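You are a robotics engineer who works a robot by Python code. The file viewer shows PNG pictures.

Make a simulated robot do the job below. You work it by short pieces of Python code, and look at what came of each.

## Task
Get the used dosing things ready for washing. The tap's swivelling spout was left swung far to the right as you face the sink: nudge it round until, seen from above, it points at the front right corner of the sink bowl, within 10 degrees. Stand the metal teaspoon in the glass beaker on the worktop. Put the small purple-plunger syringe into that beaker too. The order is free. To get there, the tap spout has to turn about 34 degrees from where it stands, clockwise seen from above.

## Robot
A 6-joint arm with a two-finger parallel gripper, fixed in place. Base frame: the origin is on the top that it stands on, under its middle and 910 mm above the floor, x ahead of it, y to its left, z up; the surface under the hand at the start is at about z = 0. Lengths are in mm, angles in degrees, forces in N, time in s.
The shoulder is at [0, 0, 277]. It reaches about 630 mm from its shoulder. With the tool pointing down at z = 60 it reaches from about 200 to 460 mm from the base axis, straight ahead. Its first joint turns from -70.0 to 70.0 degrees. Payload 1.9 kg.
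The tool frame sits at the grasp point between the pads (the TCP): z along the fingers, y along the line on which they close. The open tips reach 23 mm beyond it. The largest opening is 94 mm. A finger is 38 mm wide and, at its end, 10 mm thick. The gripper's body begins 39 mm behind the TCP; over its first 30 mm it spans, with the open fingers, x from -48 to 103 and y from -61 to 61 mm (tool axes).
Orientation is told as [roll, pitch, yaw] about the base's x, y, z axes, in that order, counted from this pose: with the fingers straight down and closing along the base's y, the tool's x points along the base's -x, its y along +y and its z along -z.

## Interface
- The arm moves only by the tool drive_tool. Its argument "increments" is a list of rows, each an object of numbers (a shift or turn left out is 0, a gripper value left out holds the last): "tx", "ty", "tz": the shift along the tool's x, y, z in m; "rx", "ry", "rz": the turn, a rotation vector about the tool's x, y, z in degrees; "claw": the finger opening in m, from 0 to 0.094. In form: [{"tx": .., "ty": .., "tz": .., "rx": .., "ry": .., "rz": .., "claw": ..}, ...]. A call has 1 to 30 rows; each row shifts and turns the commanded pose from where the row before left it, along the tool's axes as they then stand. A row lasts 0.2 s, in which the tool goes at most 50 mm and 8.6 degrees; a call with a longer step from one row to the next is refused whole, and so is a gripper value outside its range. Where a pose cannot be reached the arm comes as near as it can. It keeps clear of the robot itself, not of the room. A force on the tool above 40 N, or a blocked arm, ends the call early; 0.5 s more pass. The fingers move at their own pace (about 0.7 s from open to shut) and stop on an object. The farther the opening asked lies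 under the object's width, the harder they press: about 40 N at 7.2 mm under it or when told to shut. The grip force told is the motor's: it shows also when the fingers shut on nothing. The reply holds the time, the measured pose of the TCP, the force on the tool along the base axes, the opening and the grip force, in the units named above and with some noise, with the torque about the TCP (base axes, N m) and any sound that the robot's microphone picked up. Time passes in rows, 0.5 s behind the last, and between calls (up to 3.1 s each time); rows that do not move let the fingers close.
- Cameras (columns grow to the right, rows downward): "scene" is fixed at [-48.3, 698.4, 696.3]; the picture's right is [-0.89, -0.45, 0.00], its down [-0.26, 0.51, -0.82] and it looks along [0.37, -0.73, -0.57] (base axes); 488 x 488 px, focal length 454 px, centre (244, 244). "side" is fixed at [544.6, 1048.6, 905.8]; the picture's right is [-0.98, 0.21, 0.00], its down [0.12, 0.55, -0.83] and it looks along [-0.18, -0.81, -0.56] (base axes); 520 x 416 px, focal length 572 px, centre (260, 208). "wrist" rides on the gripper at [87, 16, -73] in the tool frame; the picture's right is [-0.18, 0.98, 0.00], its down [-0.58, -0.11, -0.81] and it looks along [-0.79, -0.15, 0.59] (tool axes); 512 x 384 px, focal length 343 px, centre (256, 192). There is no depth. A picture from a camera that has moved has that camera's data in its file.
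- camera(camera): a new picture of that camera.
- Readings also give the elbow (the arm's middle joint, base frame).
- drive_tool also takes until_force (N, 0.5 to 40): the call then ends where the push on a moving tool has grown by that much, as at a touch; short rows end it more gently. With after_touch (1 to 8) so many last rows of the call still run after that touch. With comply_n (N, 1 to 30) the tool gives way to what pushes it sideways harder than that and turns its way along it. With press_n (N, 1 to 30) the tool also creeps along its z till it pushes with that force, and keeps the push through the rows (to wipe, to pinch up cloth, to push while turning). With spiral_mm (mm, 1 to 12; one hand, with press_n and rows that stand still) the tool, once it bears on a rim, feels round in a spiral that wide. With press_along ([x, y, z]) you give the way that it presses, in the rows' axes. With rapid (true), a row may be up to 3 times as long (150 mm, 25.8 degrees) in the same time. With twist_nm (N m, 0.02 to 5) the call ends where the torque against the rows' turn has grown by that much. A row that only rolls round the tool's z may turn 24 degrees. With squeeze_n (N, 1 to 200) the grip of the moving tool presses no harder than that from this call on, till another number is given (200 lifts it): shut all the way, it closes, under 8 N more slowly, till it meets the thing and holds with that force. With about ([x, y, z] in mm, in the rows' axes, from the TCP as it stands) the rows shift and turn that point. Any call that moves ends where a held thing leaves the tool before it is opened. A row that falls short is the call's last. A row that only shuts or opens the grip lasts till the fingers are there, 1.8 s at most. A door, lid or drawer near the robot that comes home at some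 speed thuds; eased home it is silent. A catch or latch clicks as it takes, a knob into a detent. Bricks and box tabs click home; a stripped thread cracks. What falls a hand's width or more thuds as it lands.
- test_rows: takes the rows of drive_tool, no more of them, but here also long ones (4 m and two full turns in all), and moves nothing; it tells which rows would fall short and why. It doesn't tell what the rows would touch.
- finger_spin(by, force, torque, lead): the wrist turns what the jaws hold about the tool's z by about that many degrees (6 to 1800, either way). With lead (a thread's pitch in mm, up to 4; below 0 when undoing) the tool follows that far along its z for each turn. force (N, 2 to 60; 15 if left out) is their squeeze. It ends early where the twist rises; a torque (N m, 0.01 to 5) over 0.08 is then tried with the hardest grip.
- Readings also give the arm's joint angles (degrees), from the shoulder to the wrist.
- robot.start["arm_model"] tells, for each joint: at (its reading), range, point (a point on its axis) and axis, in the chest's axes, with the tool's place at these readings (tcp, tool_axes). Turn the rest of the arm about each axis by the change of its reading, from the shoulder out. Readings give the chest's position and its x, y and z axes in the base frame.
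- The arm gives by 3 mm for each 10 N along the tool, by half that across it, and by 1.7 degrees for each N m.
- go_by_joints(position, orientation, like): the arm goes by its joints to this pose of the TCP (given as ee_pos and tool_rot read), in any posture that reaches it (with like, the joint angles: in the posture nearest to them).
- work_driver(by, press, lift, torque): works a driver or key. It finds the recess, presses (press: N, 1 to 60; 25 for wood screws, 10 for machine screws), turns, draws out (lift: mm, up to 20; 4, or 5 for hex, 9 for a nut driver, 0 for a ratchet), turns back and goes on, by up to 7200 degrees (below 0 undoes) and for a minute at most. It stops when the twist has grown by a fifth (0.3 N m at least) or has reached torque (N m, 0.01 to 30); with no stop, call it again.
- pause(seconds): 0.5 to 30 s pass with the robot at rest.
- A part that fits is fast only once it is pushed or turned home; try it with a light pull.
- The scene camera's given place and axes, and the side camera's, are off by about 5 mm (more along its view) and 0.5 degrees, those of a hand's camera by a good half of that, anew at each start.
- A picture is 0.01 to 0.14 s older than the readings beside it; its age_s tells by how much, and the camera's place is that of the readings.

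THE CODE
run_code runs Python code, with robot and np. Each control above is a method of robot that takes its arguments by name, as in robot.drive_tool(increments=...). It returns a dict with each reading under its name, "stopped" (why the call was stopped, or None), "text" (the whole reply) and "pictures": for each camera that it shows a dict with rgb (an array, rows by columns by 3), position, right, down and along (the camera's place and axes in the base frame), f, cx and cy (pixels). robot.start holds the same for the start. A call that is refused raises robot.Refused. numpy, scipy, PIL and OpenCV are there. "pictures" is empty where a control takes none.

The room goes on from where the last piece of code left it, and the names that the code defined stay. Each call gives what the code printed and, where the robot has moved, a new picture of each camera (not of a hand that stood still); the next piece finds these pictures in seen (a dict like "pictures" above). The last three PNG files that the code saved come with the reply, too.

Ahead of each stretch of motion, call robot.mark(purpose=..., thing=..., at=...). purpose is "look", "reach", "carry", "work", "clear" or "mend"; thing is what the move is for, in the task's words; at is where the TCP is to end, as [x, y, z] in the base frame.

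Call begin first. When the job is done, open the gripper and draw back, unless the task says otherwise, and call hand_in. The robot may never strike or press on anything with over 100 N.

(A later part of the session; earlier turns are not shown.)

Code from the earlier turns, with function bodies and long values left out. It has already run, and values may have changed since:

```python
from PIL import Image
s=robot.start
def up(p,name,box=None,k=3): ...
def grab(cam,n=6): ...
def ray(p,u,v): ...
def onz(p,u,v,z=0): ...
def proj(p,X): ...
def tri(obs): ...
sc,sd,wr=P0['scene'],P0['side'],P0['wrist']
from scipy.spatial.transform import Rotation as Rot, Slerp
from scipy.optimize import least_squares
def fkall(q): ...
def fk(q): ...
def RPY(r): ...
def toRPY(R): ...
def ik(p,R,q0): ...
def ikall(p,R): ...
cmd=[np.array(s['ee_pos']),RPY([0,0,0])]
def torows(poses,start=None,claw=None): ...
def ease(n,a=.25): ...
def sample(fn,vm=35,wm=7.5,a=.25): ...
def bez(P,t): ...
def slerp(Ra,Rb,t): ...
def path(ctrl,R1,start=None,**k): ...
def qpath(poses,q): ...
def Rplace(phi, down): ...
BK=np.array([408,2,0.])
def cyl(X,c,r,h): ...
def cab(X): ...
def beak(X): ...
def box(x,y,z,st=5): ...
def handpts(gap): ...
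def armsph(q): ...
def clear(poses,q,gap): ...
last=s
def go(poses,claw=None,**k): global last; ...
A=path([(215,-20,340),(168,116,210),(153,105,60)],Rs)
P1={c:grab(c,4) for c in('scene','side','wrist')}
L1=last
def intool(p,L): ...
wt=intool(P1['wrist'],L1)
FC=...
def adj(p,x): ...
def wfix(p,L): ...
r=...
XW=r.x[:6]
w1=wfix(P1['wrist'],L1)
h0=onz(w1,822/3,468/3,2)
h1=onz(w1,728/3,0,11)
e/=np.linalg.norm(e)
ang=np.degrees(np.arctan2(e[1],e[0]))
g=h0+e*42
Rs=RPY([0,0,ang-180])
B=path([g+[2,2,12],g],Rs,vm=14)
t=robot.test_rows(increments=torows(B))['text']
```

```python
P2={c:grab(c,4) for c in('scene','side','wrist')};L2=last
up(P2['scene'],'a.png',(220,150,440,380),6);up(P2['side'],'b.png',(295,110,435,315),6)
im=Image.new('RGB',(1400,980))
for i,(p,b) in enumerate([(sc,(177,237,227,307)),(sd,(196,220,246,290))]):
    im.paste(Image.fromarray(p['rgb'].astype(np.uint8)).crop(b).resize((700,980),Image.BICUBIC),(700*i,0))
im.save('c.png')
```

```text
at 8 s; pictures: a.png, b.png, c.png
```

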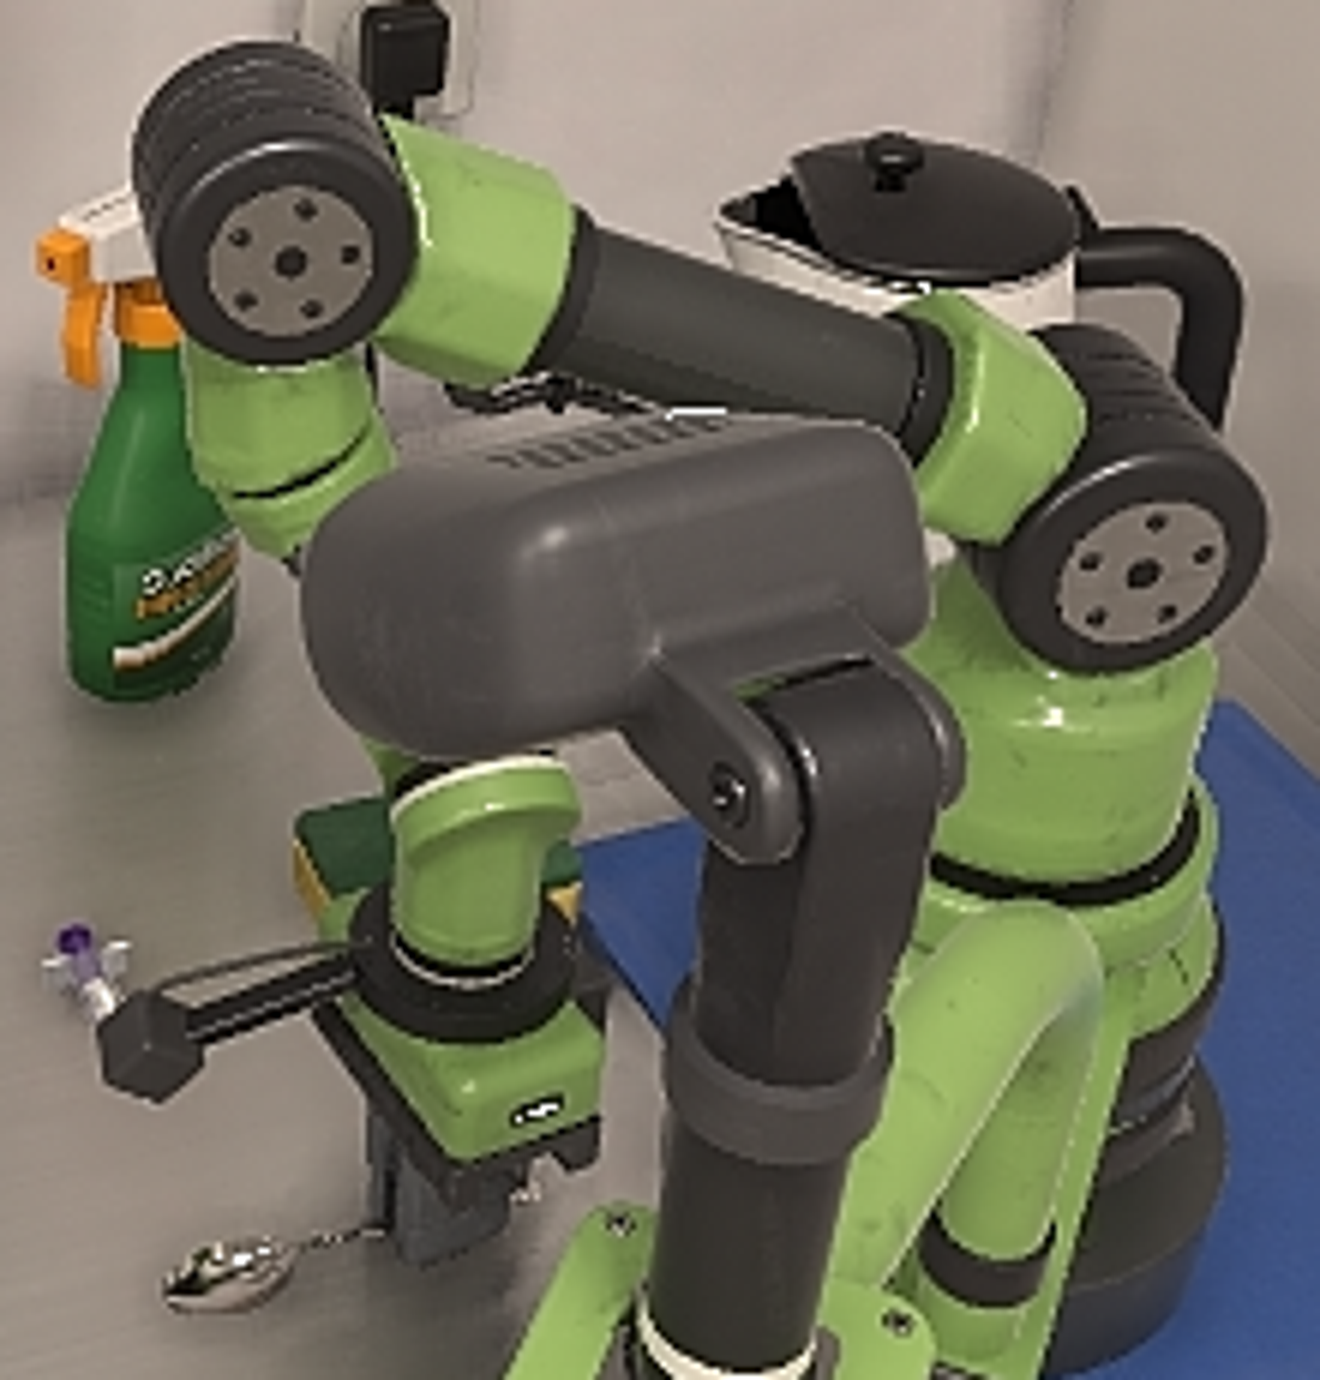

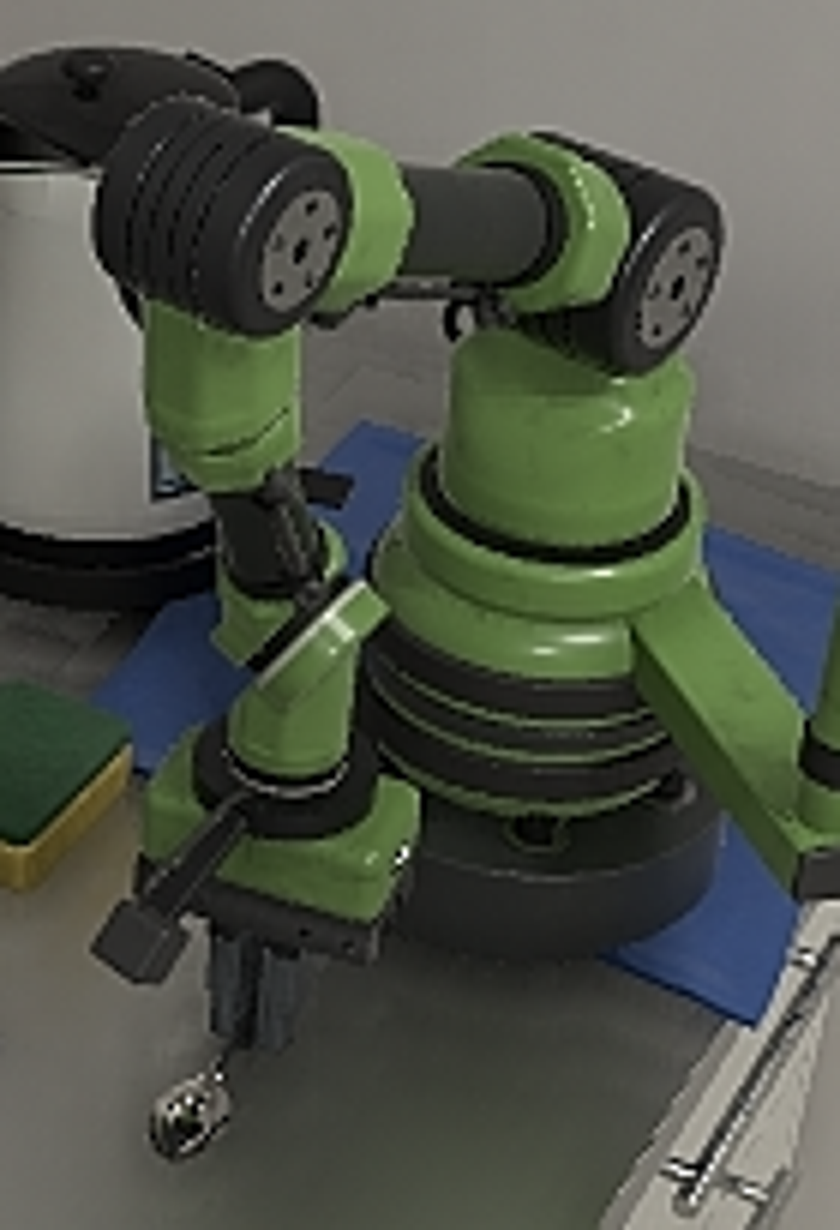

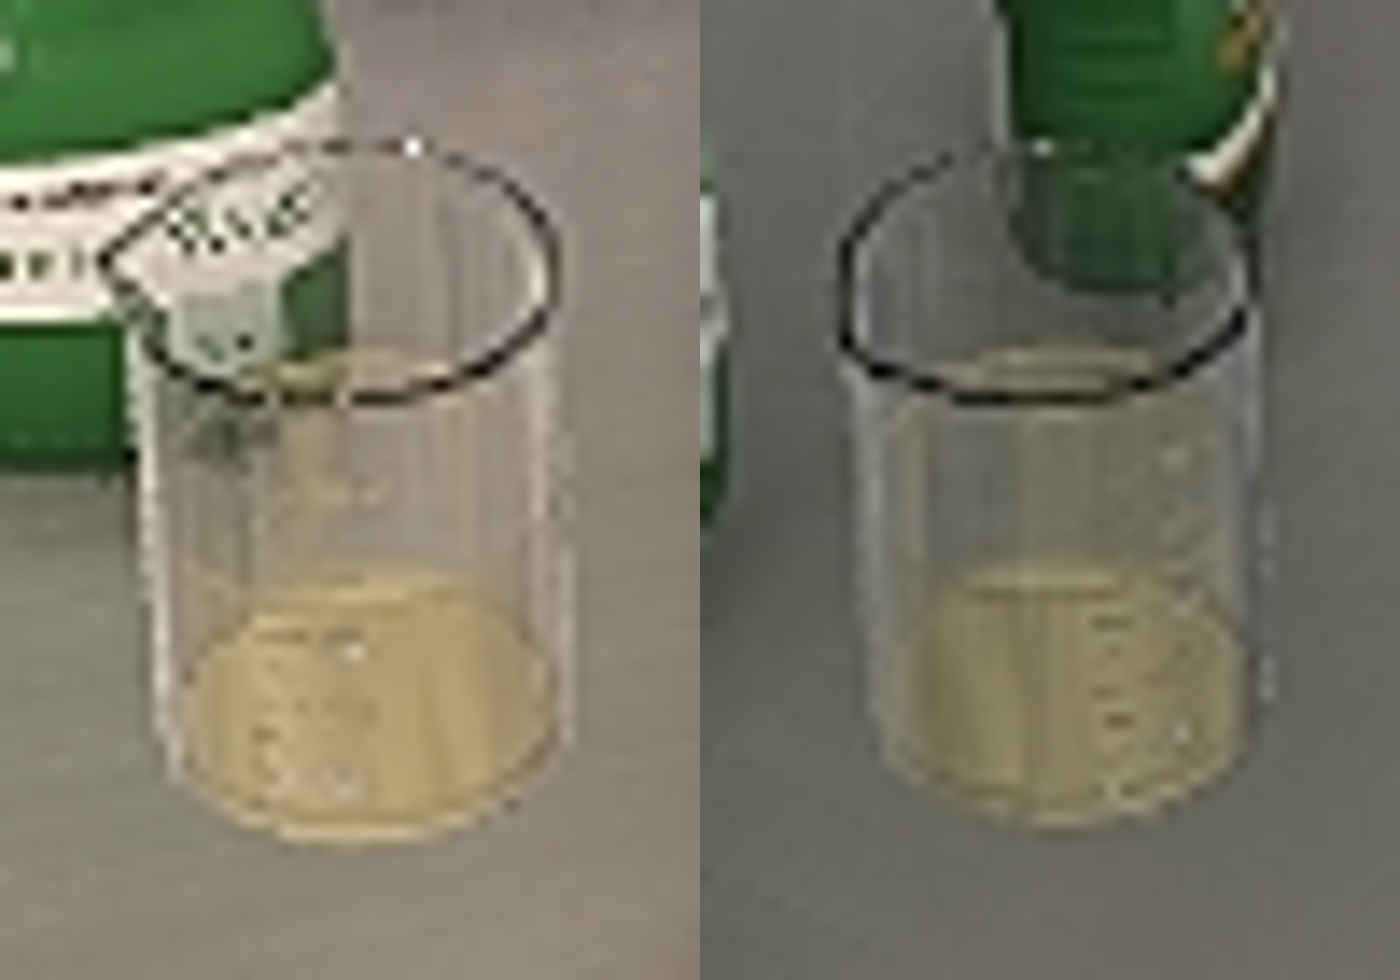

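```python
def hubs(L,h):
    a=np.radians(-L['joint angles'][0]);n=np.array([-np.sin(a),np.cos(a),0]);return np.array(L['chest position'])+h*n,np.array(L['elbow'])+h*n
f3=lambda u,v:np.array([u,v])/3
HB=[(s,0,0,f3(1175,728)),(s,0,1,f3(1123,236)),(s,1,0,f3(1190,481)),(s,1,1,f3(1122,152)),
(L2,0,0,np.array([220+1143/6,150+573/6])),(L2,0,1,np.array([220+290/6,150+262/6])),(L2,1,0,np.array([295+677/6,110+287/6])),(L2,1,1,np.array([295+300/6,110+251/6]))]
TP=[[(0,f3(167,668)),(1,f3(233,805)),(2,f3(1195,638))],[(0,np.array([220+51/6,150+263/6])),(1,f3(666,523)),(2,f3(716,287))],[(0,f3(500,633)),(1,f3(510,638)),(2,f3(916,438))],
[(0,f3(680,307)),(1,f3(820,283))],[(0,f3(298,658)),(1,f3(428,720))],[(0,f3(174,1193)),(2,f3(1401,103))],[(0,np.array([170+1119/8,230+936/8])),(1,np.array([195+1190/8,215+433/8])),(3,f3(822,468))],
[(0,np.array([220+162/6,150+1296/6])),(1,np.array([295+166/6,110+1158/6]))],[(0,np.array([170+499/8,230+611/8])),(1,np.array([195+543/8,215+448/8]))],[(0,np.array([170+603/8,230+836/8])),(1,np.array([195+802/8,215+552/8]))],[(0,f3(969,1061)),(1,f3(1409,693))]]
c14a=lambda u,v:(177+u/14,237+v/14);c14b=lambda u,v:(196+(u-700)/14,220+v/14);c12=lambda u,v:(280+u/12,v/12)
RIM=[(0,c14a(*x)) for x in[(330,148),(413,150),(500,183),(555,265),(510,348),(430,390),(350,402),(240,390),(170,360),(225,168)]]+[(1,c14b(*x)) for x in[(1045,148),(925,175),(865,228),(1040,400),(1150,380),(1225,330),(1252,262),(960,397)]]+[(2,c12(*x)) for x in[(160,420),(200,255),(320,105),(450,35),(580,17),(740,55),(855,165),(200,570),(320,685)]]
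BOT=[(0,c14a(*x)) for x in[(360,842),(270,828),(195,785),(470,822),(545,765)]]+[(1,c14b(*x)) for x in[(1070,826),(970,810),(900,770),(1170,805),(1235,755)]]
def cams(x):
    def wf(p,L):
        R=RPY(L['tool_rot']);return adj(p,np.r_[R@x[12:15],R@x[15:18]])
    return [adj(sc,x[:6]),adj(sd,x[6:12]),wf(wr,s),wf(P1['wrist'],L1)]
def res(x):
    C=cams(x);o=[x[0:3]/6,x[3:6]/.5,x[6:9]/6,x[9:12]/.5,(x[12:15]-XW[:3])/.7,(x[15:18]-XW[3:])/.25]
    for L,c,j,uv in HB:o.append((proj(C[c],hubs(L,x[18])[j])-uv)/.6)
    for T in TP:
        X=tri([(C[c],*uv) for c,uv in T])[0]
        for c,uv in T:o.append((proj(C[c],X)-uv)/(.7 if c<2 else 1.2))
    o.append([(np.linalg.norm(onz(C[c],*uv,x[21])[:2]-x[19:21])-x[22])/1.2 for c,uv in RIM])
    o.append([(np.linalg.norm(onz(C[c],*uv,2)[:2]-x[19:21])-x[23])/1.8 for c,uv in BOT])
    return np.concatenate(o)
r=least_squares(res,np.r_[np.zeros(12),XW,38,408,2,95,34,32]);XC=r.x
print(np.round(XC,2).tolist());print(r.fun)
C=cams(XC);SC,SD=C[:2]
for T in TP:print(*tri([(C[c],*uv) for c,uv in T]))
X=tri([(C[c],*uv) for c,uv in TP[7]])[0];print('tip in tool',RPY(L2['tool_rot']).T@(X-L2['ee_pos']))
```

```text
[-3.35, -2.78, -4.06, -0.42, 0.33, 0.03, -13.09, 0.06, 1.16, 0.17, -0.15, 0.29, -1.44, -2.21, 0.52, -0.26, 0.3, -0.34, 35.17, 402.64, 0.24, 93.87, 34.49, 33.44]
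[-0.6 -0.5 -0.7 -0.8  0.7  0.1 -2.2  0.   0.2  0.3 -0.3  0.6  0.2  0.6 -0.3 -0.5  1.5 -1.6  1.9 -1.  -1.2  0.5  0.5 -0.7  0.2  0.8 -1.3 -1.3  1.6
  0.  -1.3 -0.5  2.7  1.4  0.7  0.1 -0.7 -0.1  0.4 -0.1  0.1  0.  -0.2 -0.1  0.1 -0.2  0.4  0.4 -0.4 -0.3  0.3  0.1  0.  -0.  -0.   0.   0.2 -0.7
  0.1  0.7 -0.2 -0.2  0.  -0.2 -0.1  0.3 -0.1  0.3  0.4  1.3 -0.   0.2 -0.1 -0.1 -0.   0.3 -0.1 -0.2  0.1 -0.3  0.1  0.3 -0.2  1.8 -0.4 -1.   0.1
  0.6  0.1 -0.   0.5  1.   0.5  0.   0.2  0.7  0.   0.2 -1.1 -0.6 -0.3 -0.3 -0.2  0.5 -0.2 -0.2 -0.  -0.2 -0.5 -0.4 -0.2 -0.2  0.1 -0.3 -0.6 -0.4
  0.3  0.2  0.3 -0.1  0.1  0.5  0. ]
[709.2 112.4 155.7] [0.9 1.  0.7]
[380.8 -90.4 214.3] [0.2 0.4 0.2]
[511.3 -33.  163.8] [0.9 0.7 0.4]
[296.6  65.2 471.6] [0. 0.]
[573.3 112.8 204.2] [1. 1.]
[ 607.1  303.8 -170.9] [0.5 0.5]
[114.9  58.9   0.2] [0.5 0.4 0.9]
[202.6 168.7  10. ] [0.2 0.2]
[308.7  29.4   5.8] [0.5 0.5]
[244.8  91.5   5.6] [0.4 0.4]
[ 21.  360.  323.2] [1.3 1.3]
tip in tool [98.3  0.7 14.2]
at 8 s; pictures: none, as the robot has not moved
```

```python
def res(x):
    C=cams(x);o=[x[0:3]/5,x[3:6]/.5,x[6:9]/5,x[9:12]/.5,(x[12:15]-XW[:3])/.7,(x[15:18]-XW[3:])/.25]
    for L,c,j,uv in HB:o.append((proj(C[c],hubs(L,x[18] if j==0 else x[24])[j])-uv)/.6)
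    for T in TP:
        X=tri([(C[c],*uv) for c,uv in T])[0]
        for c,uv in T:o.append((proj(C[c],X)-uv)/(.7 if c<2 else 1.2))
    o.append([(np.linalg.norm(onz(C[c],*uv,x[21])[:2]-x[19:21])-x[22])/1.2 for c,uv in RIM])
    o.append([(np.linalg.norm(onz(C[c],*uv,2)[:2]-x[19:21])-x[23])/1.8 for c,uv in BOT])
    return np.concatenate(o)
r=least_squares(res,np.r_[XC,35]);XC=r.x
print(np.round(XC,2).tolist());print(r.fun[:40])
C=cams(XC);SC,SD=C[:2]
for T in TP:print(*tri([(C[c],*uv) for c,uv in T]))
X=tri([(C[c],*uv) for c,uv in TP[7]])[0];print('tip in tool',RPY(L2['tool_rot']).T@(X-L2['ee_pos']))
BK[:2]=XC[19:21];BR=34.2;BH=95.
TIP=np.array([99,0,14.])
th=np.linspace(0,2*np.pi,40)
SP=np.vstack([np.c_[76+23*np.cos(th),15*np.sin(th),15+0*th],np.c_[76+15*np.cos(th),10*np.sin(th),21+0*th],[[76,0,24.5]],np.linspace([-40,0,23],[52,0,13],30)])
HP=handpts(16);HP=HP[HP[:,2]>-70]
phi=140;fw=-np.array([np.cos(np.radians(phi)),np.sin(np.radians(phi)),0])
for dn in(10,15,20,25,30):
    R=Rplace(phi,dn);done=False
    for z in range(3,40):
        for xo in range(-28,-5,2):
            p=BK+fw*xo+[0,0,z]-R@TIP
            a=beak(HP@R.T+p).min();b=beak(SP@R.T+p).min()
            if a>4 and b>3.5:print(dn,z,xo,p,a,b);done=True
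        if done:break
```

```text
[-1.38, -1.05, -0.48, -0.21, 0.13, -0.33, -0.82, -1.76, 4.99, 0.27, -0.07, -0.25, -1.28, -2.4, 0.72, -0.26, 0.11, -0.11, 38.11, 403.79, -0.82, 94.62, 34.52, 33.15, 29.37]
[-0.3 -0.2 -0.1 -0.4  0.3 -0.7 -0.2 -0.4  1.   0.5 -0.1 -0.5  0.4  0.3 -0.1 -0.5  0.7 -0.7  0.3 -0.1 -0.1  0.3  0.8  0.5 -0.2  0.3 -0.4 -0.3  0.8
 -1.4  0.2  0.4  0.4  0.5  0.7  0.5 -0.5 -0.2  0.3  0.3]
[711.5 110.  157.6] [1.3 0.8 0.7]
[381.  -91.5 215.2] [0.2 0.2 0.1]
[512.2 -34.7 165. ] [1.  0.7 0.5]
[297.9  61.4 472.2] [0.4 0.4]
[576.  110.1 205.5] [0.7 0.7]
[ 612.   302.8 -170.7] [0.3 0.3]
[115.6  60.9   1.4] [0.1 0.3 0.2]
[204.6 169.4  10.4] [0.1 0.1]
[309.9  29.7   6.5] [0.4 0.4]
[246.3  92.1   6.2] [0.6 0.6]
[ 22.8 359.8 322.7] [1.2 1.2]
tip in tool [100.2   1.8  13.9]
at 8 s; pictures: none, as the robot has not moved
```

```python
def Rpl(phi,dn): return Rplace(phi,dn)@np.diag([-1.,-1,1])
TIP=np.array([100,0,14.])
for dn in(10,15,20,25,30):
    R=Rpl(phi,dn);done=False
    for z in range(3,40):
        for xo in range(-28,-5,2):
            p=BK+fw*xo+[0,0,z]-R@TIP
            a=beak(HP@R.T+p).min();b=beak(SP@R.T+p).min()
            if a>4 and b>3.5:print(dn,z,xo,p,round(a,1),round(b,1));done=True
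        if done:break
Rp=Rpl(140,20);pre=BK+fw*-8+[0,0,112]-Rp@TIP;print(pre,ikall(pre,Rp))
q=np.array(last['joint angles'])
ss=lambda t,a=0,b=1:(lambda x:x*x*(3-2*x))(np.clip((t-a)/(b-a),0,1))
p0=cmd[0].copy()
def carry(t): return bez([p0,p0+[22,24,75],(300,90,270),pre+[-12,10,25],pre],t),Rpl(ang+(140-ang)*ss(t,.04,.95),90-70*ss(t,.08,.97))
A=sample(carry)
print(qpath(A,q));print(clear(A,q,8));print([ (p+R@TIP).round() for p,R in A]);print(min(beak(SP@R.T+p).min() for p,R in A));print(robot.test_rows(increments=torows(A))['text'])
```

```text
10 14 -8 [400.4   2.  114.9] 4.3 17.9
10 14 -6 [401.9   0.7 114.9] 4.7 18.2
15 12 -12 [404.1  -1.  112.2] 4.4 17.3
15 12 -10 [405.6  -2.3 112.2] 4.9 16.7
20 11 -18 [406.1  -2.8 109.8] 4.6 14.9
25 12 -28 [405.   -1.8 108.5] 4.5 6.5
25 12 -26 [406.5  -3.1 108.5] 4.3 8.5
30 25 -28 [411.4  -7.2 118.6] 4.1 6.6
[413.8  -9.2 210.8] [array([ -17.3,   45.2,    0. ,  109.8, -130.6,   68.6,  136.5]), array([-17.3,  45.2,   0. , 109.8,  87.1, -68.6,  -5.8])]
[[ 143.8   95.9   32.2  -33.7   57.5    0.   145.7    6.8  -26.9  169.9    0. ]
 [ 149.5   98.6   45.6  -33.4   53.1    0.   145.5    5.4  -21.5  168.     0. ]
 [ 159.3  100.7   64.5  -32.4   47.     0.   144.3    3.8  -12.8  162.7    0. ]
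 [ 174.2  101.    88.   -30.6   40.2    0.   140.1  -18.3    2.1  172.     1.5]
 [ 194.1   98.9  114.6  -29.5   35.     0.   133.4  -15.9   19.6  153.5    0. ]
 [ 212.2   95.3  135.6  -28.8   32.8    0.   126.3  -21.8   34.2  144.2    0. ]
 [ 229.    90.9  152.9  -28.6   32.2    0.   119.9  -28.2   45.9  136.7    0. ]
 [ 244.9   85.8  167.6  -28.7   32.5    0.   114.2  -34.7   55.3  130.     0. ]
 [ 260.3   80.3  180.2  -28.9   33.1    0.   109.4  -41.3   62.7  124.1    0. ]
 [ 275.3   74.4  191.2  -29.1   33.9    0.   105.7  -47.8   68.1  119.     0. ]
 [ 289.9   68.   200.7  -29.4   34.7    0.   103.1  -54.4   71.8  115.     0. ]
 [ 304.4   61.2  208.8  -29.4   35.3    0.   101.7  -61.1   73.6  112.1    0. ]
 [ 318.6   54.   215.5  -29.3   35.7    0.   101.4  -67.9   73.9  110.7    0. ]
 [ 332.8   46.3  220.9  -28.9   36.1    0.   102.1  -75.1   72.9  110.9    0. ]
 [ 347.    38.1  224.8  -28.1   36.5    0.   103.7  -83.    71.1  112.9    0. ]
 [ 361.2   29.3  227.3  -26.8   37.     0.   105.9  -92.2   69.   116.7    0. ]
 [ 375.9   19.6  227.8  -24.8   38.     0.   108.4 -103.2   67.4  122.3    0. ]
 [ 388.6   10.6  226.2  -22.6   39.4    0.   110.3 -113.7   66.9  127.9    0. ]
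 [ 399.5    2.4  222.7  -20.3   41.3    0.   111.3 -122.9   67.6  132.6    0. ]
 [ 409.2   -5.4  216.6  -18.2   43.6    0.   110.9 -129.3   68.6  135.7    0. ]
 [ 413.8   -9.2  210.8  -17.3   45.2    0.   109.8 -130.6   68.6  136.5    0. ]]
{'cab': (54.8, 19), 'beaker': (59.9, 20), 'soap': (53.8, 20), 'spray': (55.0, 20), 'kettle': (173.4, 20), 'sponge': (56.7, 0), 'head': (128.7, 1), 'table': (9.2, 0)}
[array([207., 173.,  18.]), array([213., 176.,  32.]), array([220., 180.,  50.]), array([230., 183.,  70.]), array([241., 185.,  90.]), array([249., 184., 104.]), array([255., 180., 114.]), array([262., 174., 122.]), array([268., 166., 128.]), array([274., 156., 132.]), array([281., 144., 135.]), array([289., 131., 137.]), array([298., 116., 138.]), array([309., 100., 139.]), array([322.,  83., 138.]), array([336.,  66., 137.]), array([352.,  48., 134.]), array([367.,  32., 130.]), array([381.,  19., 125.]), array([393.,   8., 118.]), array([398.,   4., 112.])]
30.84524586144136
would fall short: row 4, 5, 6, 7, 8, 9, 10, 11, 12, 13 (row 4: the arm can't take that pose from this posture; short by 6.0 mm and 1.0 degrees; another posture of the arm reaches the last pose)
at 8 s; pictures: scene, wrist, side
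```

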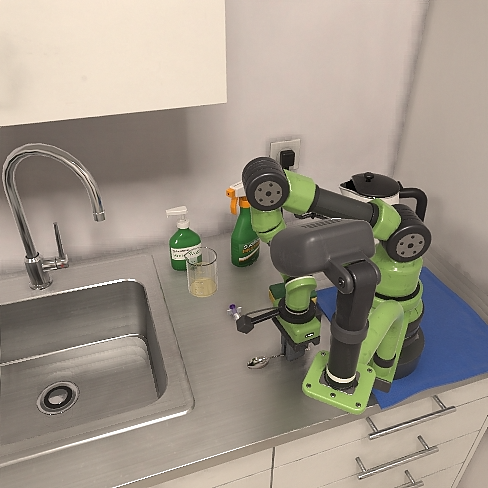

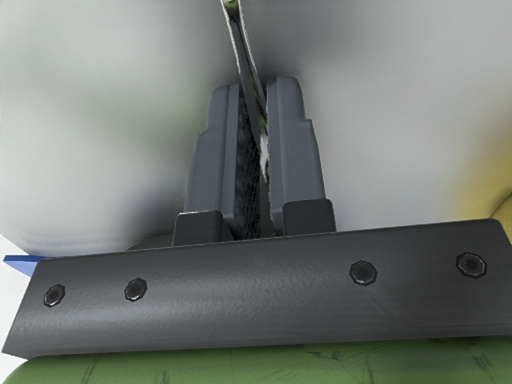

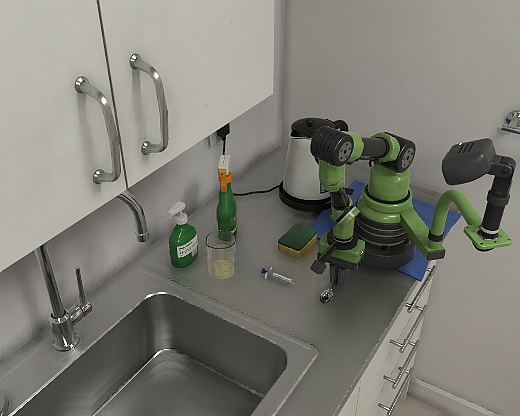

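```python
qa,_=ik(cmd[0],cmd[1],last['joint angles']);qb,_=ik(pre,Rp,[-17,45,0,110,87,-68,-6])
q1=qa+[0,-22,0,-3,5,4,-25];q2=qb+[-6,-14,0,8,-18,12,40]
A=sample(lambda t:fk(bez([qa,q1,q2,qb],t)))
print(qpath(A,qa));print(clear(A,qa,8));print([ (p+R@TIP).round().tolist() for p,R in A]);print(min(beak(SP@R.T+p).min() for p,R in A),[round((SP@R.T+p)[:,2].min()) for p,R in A[:5]]);print(robot.test_rows(increments=torows(A))['text'])
```

```text
[[146.6  96.7  28.  -33.6  58.8   0.  145.5   7.9 -29.6 169.    0. ]
 [155.6 101.3  33.5 -33.5  57.    0.  145.1   8.7 -29.4 166.3   0. ]
 [168.1 107.1  40.7 -33.4  54.7   0.  144.4  10.  -29.5 162.3   0. ]
 [184.1 113.5  49.6 -33.1  52.3   0.  143.5  11.9 -29.9 156.8   0. ]
 [203.4 119.9  60.3 -32.7  49.7   0.  142.2  14.7 -30.7 149.7   0. ]
 [225.3 125.6  73.  -32.1  47.3   0.  140.5  18.2 -31.9 141.2   0. ]
 [246.8 129.3  86.1 -31.5  45.2   0.  138.8  22.  -33.5 132.5   0. ]
 [267.8 131.   99.7 -30.8  43.5   0.  137.   26.  -35.2 123.5   0. ]
 [288.  130.7 113.8 -30.1  42.    0.  135.1  30.1 -37.1 114.4   0. ]
 [307.2 128.3 128.  -29.3  40.8   0.  133.2  34.4 -39.2 105.1   0. ]
 [325.2 124.  142.3 -28.4  39.8   0.  131.2  38.8 -41.3  95.8   0. ]
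 [341.8 117.8 156.4 -27.6  39.    0.  129.3  43.2 -43.6  86.3   0. ]
 [356.8 109.9 169.8 -26.7  38.4   0.  127.3  47.7 -45.9  76.9   0. ]
 [370.2 100.4 182.4 -25.8  38.1   0.  125.2  52.2 -48.3  67.4   0. ]
 [381.7  89.6 193.8 -24.8  37.9   0.  123.3  56.7 -50.7  58.1   0. ]
 [391.5  77.7 203.6 -23.9  38.    0.  121.3  61.2 -53.2  48.8   0. ]
 [399.4  65.2 211.7 -22.9  38.3   0.  119.4  65.5 -55.6  39.8   0. ]
 [405.6  52.1 217.8 -21.9  38.8   0.  117.5  69.8 -58.   30.9   0. ]
 [410.1  38.9 221.6 -21.   39.6   0.  115.7  73.8 -60.4  22.4   0. ]
 [413.1  25.7 222.8 -20.   40.6   0.  114.   77.7 -62.7  14.2   0. ]
 [414.5  14.3 221.7 -19.2  41.8   0.  112.5  81.  -64.7   7.5   0. ]
 [414.8   5.3 219.  -18.5  42.9   0.  111.4  83.4 -66.2   2.2   0. ]
 [414.6  -1.6 215.8 -17.9  43.9   0.  110.6  85.2 -67.3  -1.7   0. ]
 [414.1  -6.4 212.8 -17.6  44.7   0.  110.1  86.4 -68.1  -4.3   0. ]
 [413.8  -9.2 210.8 -17.3  45.2   0.  109.8  87.1 -68.6  -5.8   0. ]]
{'cab': (54.5, 22), 'beaker': (59.9, 24), 'soap': (53.8, 24), 'spray': (55.0, 24), 'kettle': (173.4, 24), 'sponge': (53.9, 0), 'head': (129.0, 2), 'table': (4.5, 0)}
[[209.0, 175.0, 16.0], [216.0, 182.0, 25.0], [225.0, 191.0, 36.0], [235.0, 200.0, 50.0], [248.0, 210.0, 65.0], [262.0, 219.0, 81.0], [275.0, 226.0, 96.0], [288.0, 230.0, 108.0], [301.0, 231.0, 119.0], [314.0, 229.0, 127.0], [328.0, 225.0, 134.0], [341.0, 217.0, 138.0], [355.0, 207.0, 142.0], [368.0, 193.0, 143.0], [381.0, 177.0, 144.0], [392.0, 158.0, 143.0], [401.0, 138.0, 141.0], [408.0, 115.0, 139.0], [411.0, 91.0, 135.0], [412.0, 67.0, 131.0], [410.0, 47.0, 126.0], [407.0, 30.0, 122.0], [403.0, 18.0, 117.0], [400.0, 9.0, 114.0], [398.0, 4.0, 112.0]]
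27.390426187924483 [4, 8, 14, 21, 31]
every row is in reach
at 8 s; pictures: scene, wrist, side
```

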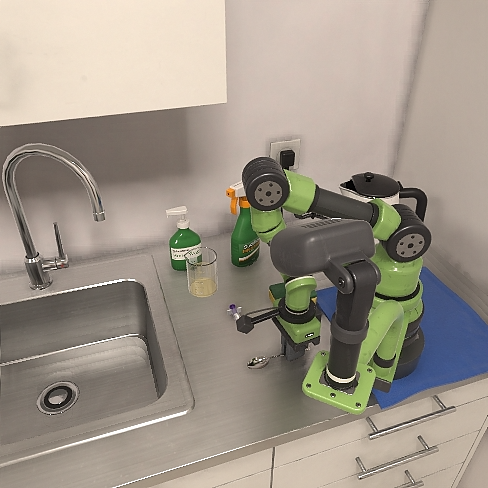

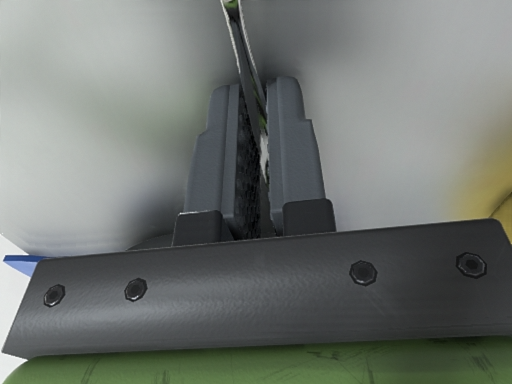

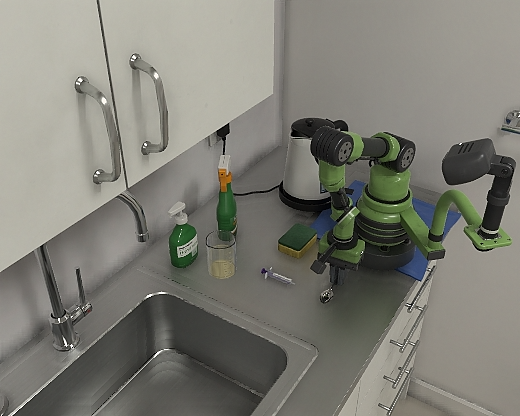

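```python
q1=qa+[0,-27,0,0,0,19,-18];q2=qb+[-6,-15,0,8,-18,14,40]
A=sample(lambda t:fk(bez([qa,q1,q2,qb],t)))
print(qpath(A,qa)[::2]);c=clear(A,qa,8);print(c);t=robot.test_rows(increments=torows(A))['text'];print(t)
assert 'every row' in t and c['cab'][0]>30 and min(beak(SP@R.T+p).min() for p,R in A)>15
robot.mark(purpose='carry',thing='metal teaspoon',at=[406,-3,110])
go(A)
P3={c:grab(c,4) for c in('scene','side','wrist')};L3=last
from PIL import ImageDraw
def over(P,cam,name,box,k,pts=()):
    im=Image.fromarray(P['rgb'].astype(np.uint8)).crop(box);im=im.resize((im.width*k,im.height*k),Image.BICUBIC);d=ImageDraw.Draw(im)
    for X in pts:
        u,v=(proj(cam,X)-box[:2])*k;d.ellipse([u-2,v-2,u+2,v+2],fill=(255,0,0))
    im.save(name)
def tw(L,X):return np.array(X,float)@RPY(L['tool_rot']).T+np.array(L['ee_pos'])
pts=tw(L3,[TIP,[-40,0,23],[19,-14,23],[-19,-14,23],[19,14,23],[-19,14,23]])
over(P3['scene'],SC,'a.png',(160,160,310,310),8,pts);over(P3['side'],SD,'b.png',(180,150,320,290),8,pts)
```

```text
[[146.   96.3  30.1 -33.6  58.2   0.  145.6   7.7 -28.5 169.1   0. ]
 [168.5 106.2  49.4 -33.3  52.    0.  144.7   9.7 -25.7 161.1   0. ]
 [204.6 118.3  72.7 -32.3  45.9   0.  142.3  15.1 -25.3 146.7   0. ]
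 [248.  126.9  99.2 -30.9  41.4   0.  138.7  23.  -27.8 128.3   0. ]
 [288.8 127.7 125.9 -29.4  38.6   0.  134.8  31.5 -31.8 109.8   0. ]
 [325.7 120.7 152.6 -27.8  36.9   0.  130.8  40.3 -36.7  91.1   0. ]
 [357.1 106.5 177.6 -26.1  36.2   0.  126.8  49.3 -42.1  72.6   0. ]
 [381.7  86.5 198.9 -24.3  36.4   0.  122.8  58.1 -47.8  54.5   0. ]
 [399.2  62.8 214.4 -22.5  37.3   0.  119.   66.5 -53.6  37.2   0. ]
 [409.9  37.4 222.4 -20.7  39.1   0.  115.5  74.5 -59.2  20.8   0. ]
 [414.3  13.7 221.7 -19.   41.6   0.  112.4  81.2 -64.1   6.8   0. ]
 [414.5  -1.8 215.8 -17.9  43.9   0.  110.6  85.3 -67.2  -1.9   0. ]
 [413.8  -9.2 210.8 -17.3  45.2   0.  109.8  87.1 -68.6  -5.8   0. ]]
{'cab': (54.3, 21), 'beaker': (59.9, 24), 'soap': (53.8, 24), 'spray': (55.0, 24), 'kettle': (173.4, 24), 'sponge': (55.2, 0), 'head': (129.2, 1), 'table': (6.7, 0)}
every row is in reach
time: 13.4
ee_pos: [412.8, -7.9, 213.7]
tool_rot: [-0.3, -70.1, -39.7]
wrist_force: [0.4, 0.4, -0.9]
torque: [0.0, 0.0, 0.02]
finger_gap: 7.3
grip_force: 30.4
joint angles: [-17.6, 45.1, 0.0, 109.7, 87.6, -68.7, -6.2]
elbow: [188.5, 60.2, 441.1]
joints allow a turn about the tool's z of: [170.0, -160.0]
chest position: [-0.4, 0.1, 277.3]
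chest axes: [[1.0, 0.0, 0.0], [0.0, 1.0, 0.0], [0.0, 0.0, 1.0]]
cmd [413.8  -9.2 210.8] [  0. -70. -40.]
at 13 s; pictures: scene, wrist, side, a.png, b.png
```

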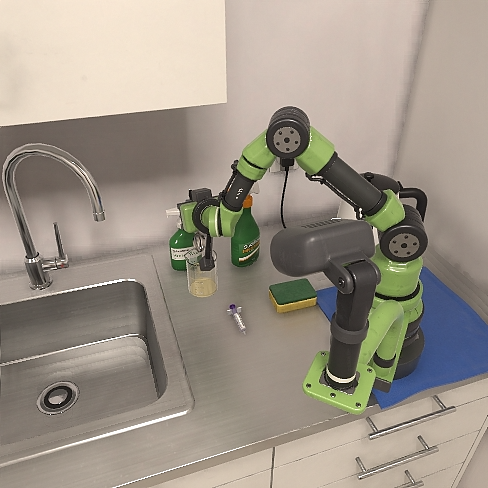

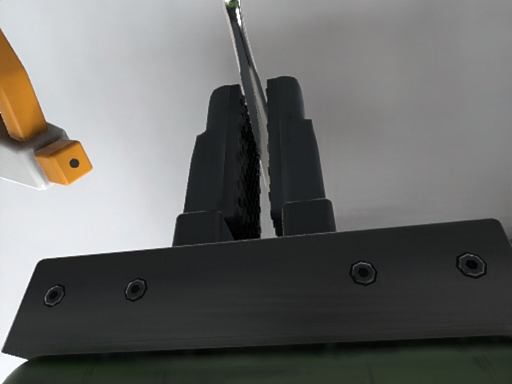

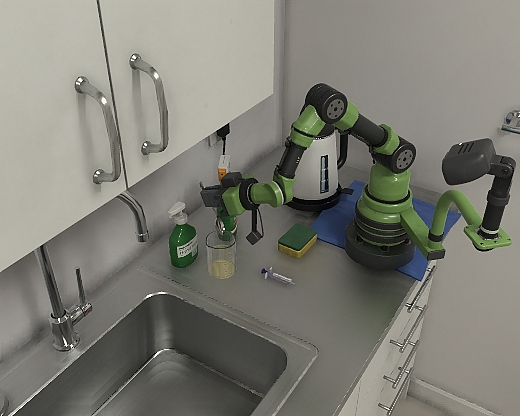

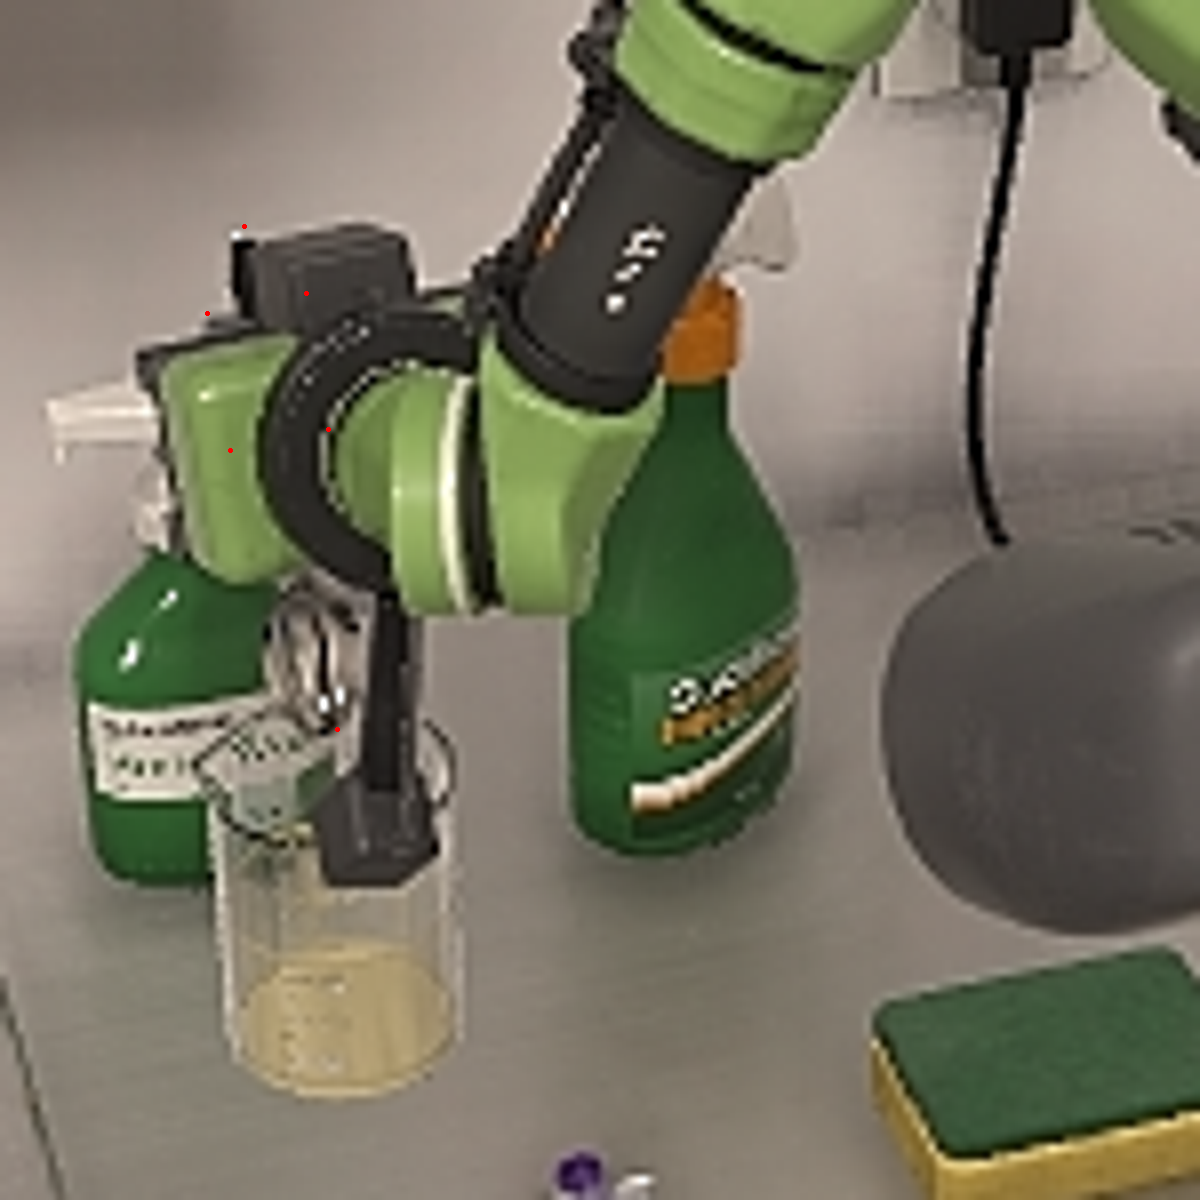

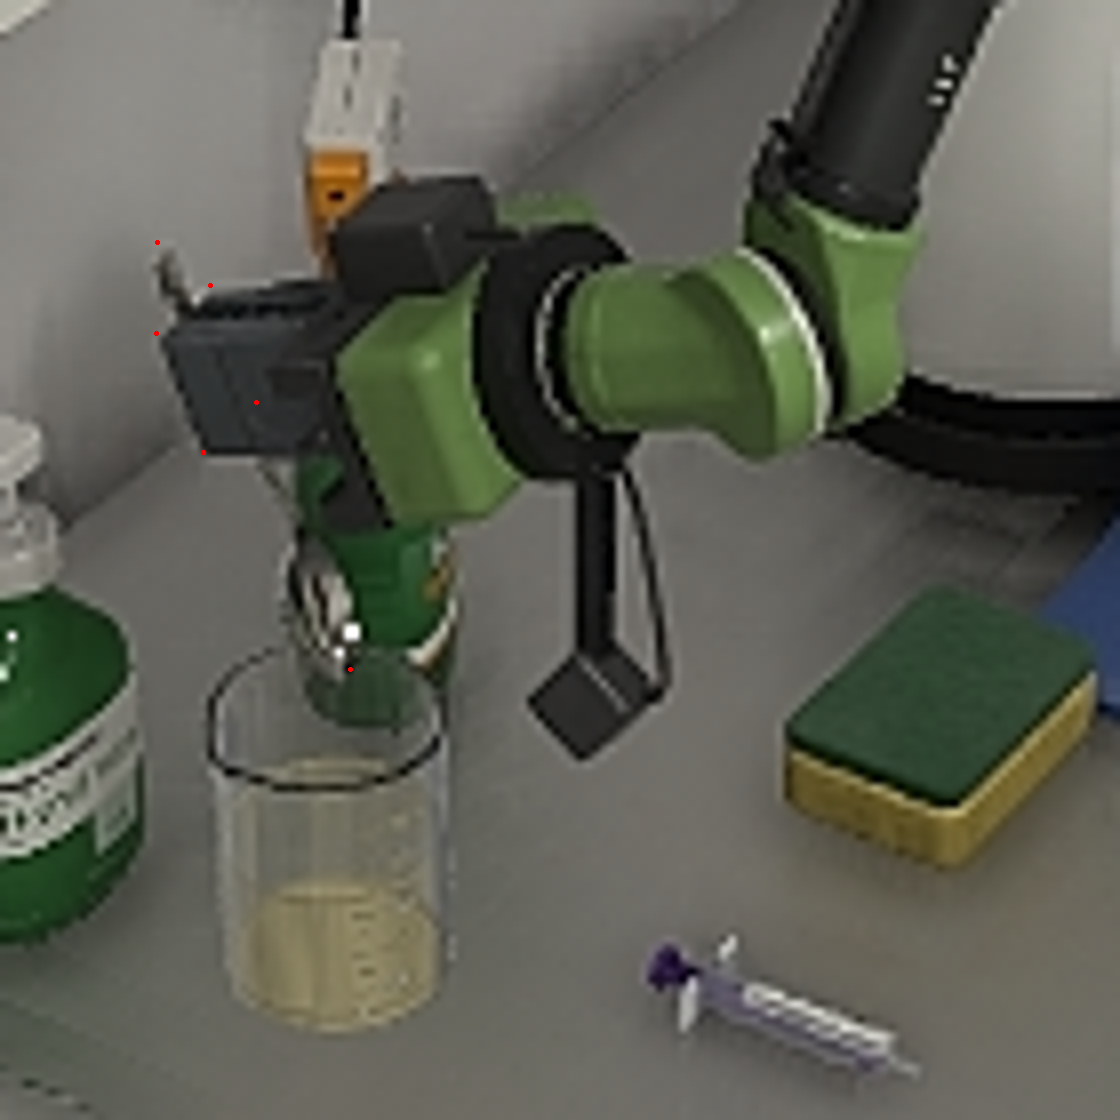

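```python
def now():
    rs=[robot.camera(camera='side') for i in range(3)]
    if 'ee_pos' not in rs[0]: print(rs[0]['text']);return last
    L=dict(rs[-1]);L['ee_pos']=np.mean([r['ee_pos'] for r in rs],0);return L
L=now();print(L['ee_pos'],L['tool_rot'])
def tcp_from_cam(p):
    M=np.array([p['right'],p['down'],p['along']]).T;Mt=np.array([wt['right'],wt['down'],wt['along']]).T
    R=M@Mt.T;return p['position']-R@np.array([86.9,16,-73.5]),toRPY(R)
print(tcp_from_cam(P3['wrist']))
tgt=BK+fw*-18+[0,0,10]-Rp@TIP
B=path([tgt+fw*3+[0,0,40],tgt],Rp,vm=20)
print(tgt,clear(B,qb,8),min(beak(SP@R.T+p).min() for p,R in B))
go(B,until_force=3)
P4={c:grab(c,4) for c in('scene','side','wrist')};L4=last
print(tcp_from_cam(P4['wrist']))
pts=tw(L4,[TIP,[-40,0,23],[19,-14,23],[-19,-14,23],[19,14,23],[-19,14,23]])
rim=BK+np.c_[BR*np.cos(th),BR*np.sin(th),94.6+0*th]
over(P4['wrist'],wfix(P4['wrist'],L4),'a.png',(0,0,512,384),3,rim);over(P4['side'],SD,'b.png',(180,170,320,310),8,pts)
```

```text
taken
[412.8, -7.9, 213.7] [-0.3, -70.1, -39.7]
(array([415.4,  -7.7, 212. ]), array([ -0.3, -70.1, -39.8]))
[406.1  -2.8 108.8] {'cab': (50.9, 2), 'beaker': (4.7, 6), 'soap': (29.3, 6), 'spray': (53.7, 0), 'kettle': (168.7, 6), 'sponge': (95.0, 6), 'head': (190.7, 0), 'table': (30.4, 6)} 14.927443519032117
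time: 17.9
ee_pos: [406.4, -2.6, 107.4]
tool_rot: [0.1, -70.2, -40.2]
wrist_force: [0.7, 0.0, -0.6]
torque: [0.01, 0.02, -0.01]
finger_gap: 7.3
grip_force: 30.5
joint angles: [-18.9, 65.8, 0.0, 104.7, 84.2, -77.2, 12.8]
elbow: [233.3, 78.4, 359.9]
joints allow a turn about the tool's z of: [160.0, -180.0]
chest position: [-0.4, 0.1, 277.3]
chest axes: [[1.0, 0.0, 0.0], [0.0, 1.0, 0.0], [0.0, 0.0, 1.0]]
cmd [406.1  -2.8 108.8] [ -0. -70. -40.]
(array([407.8,  -3. , 108. ]), array([  0. , -70.2, -40.2]))
at 18 s; pictures: scene, wrist, side, a.png, b.png
```

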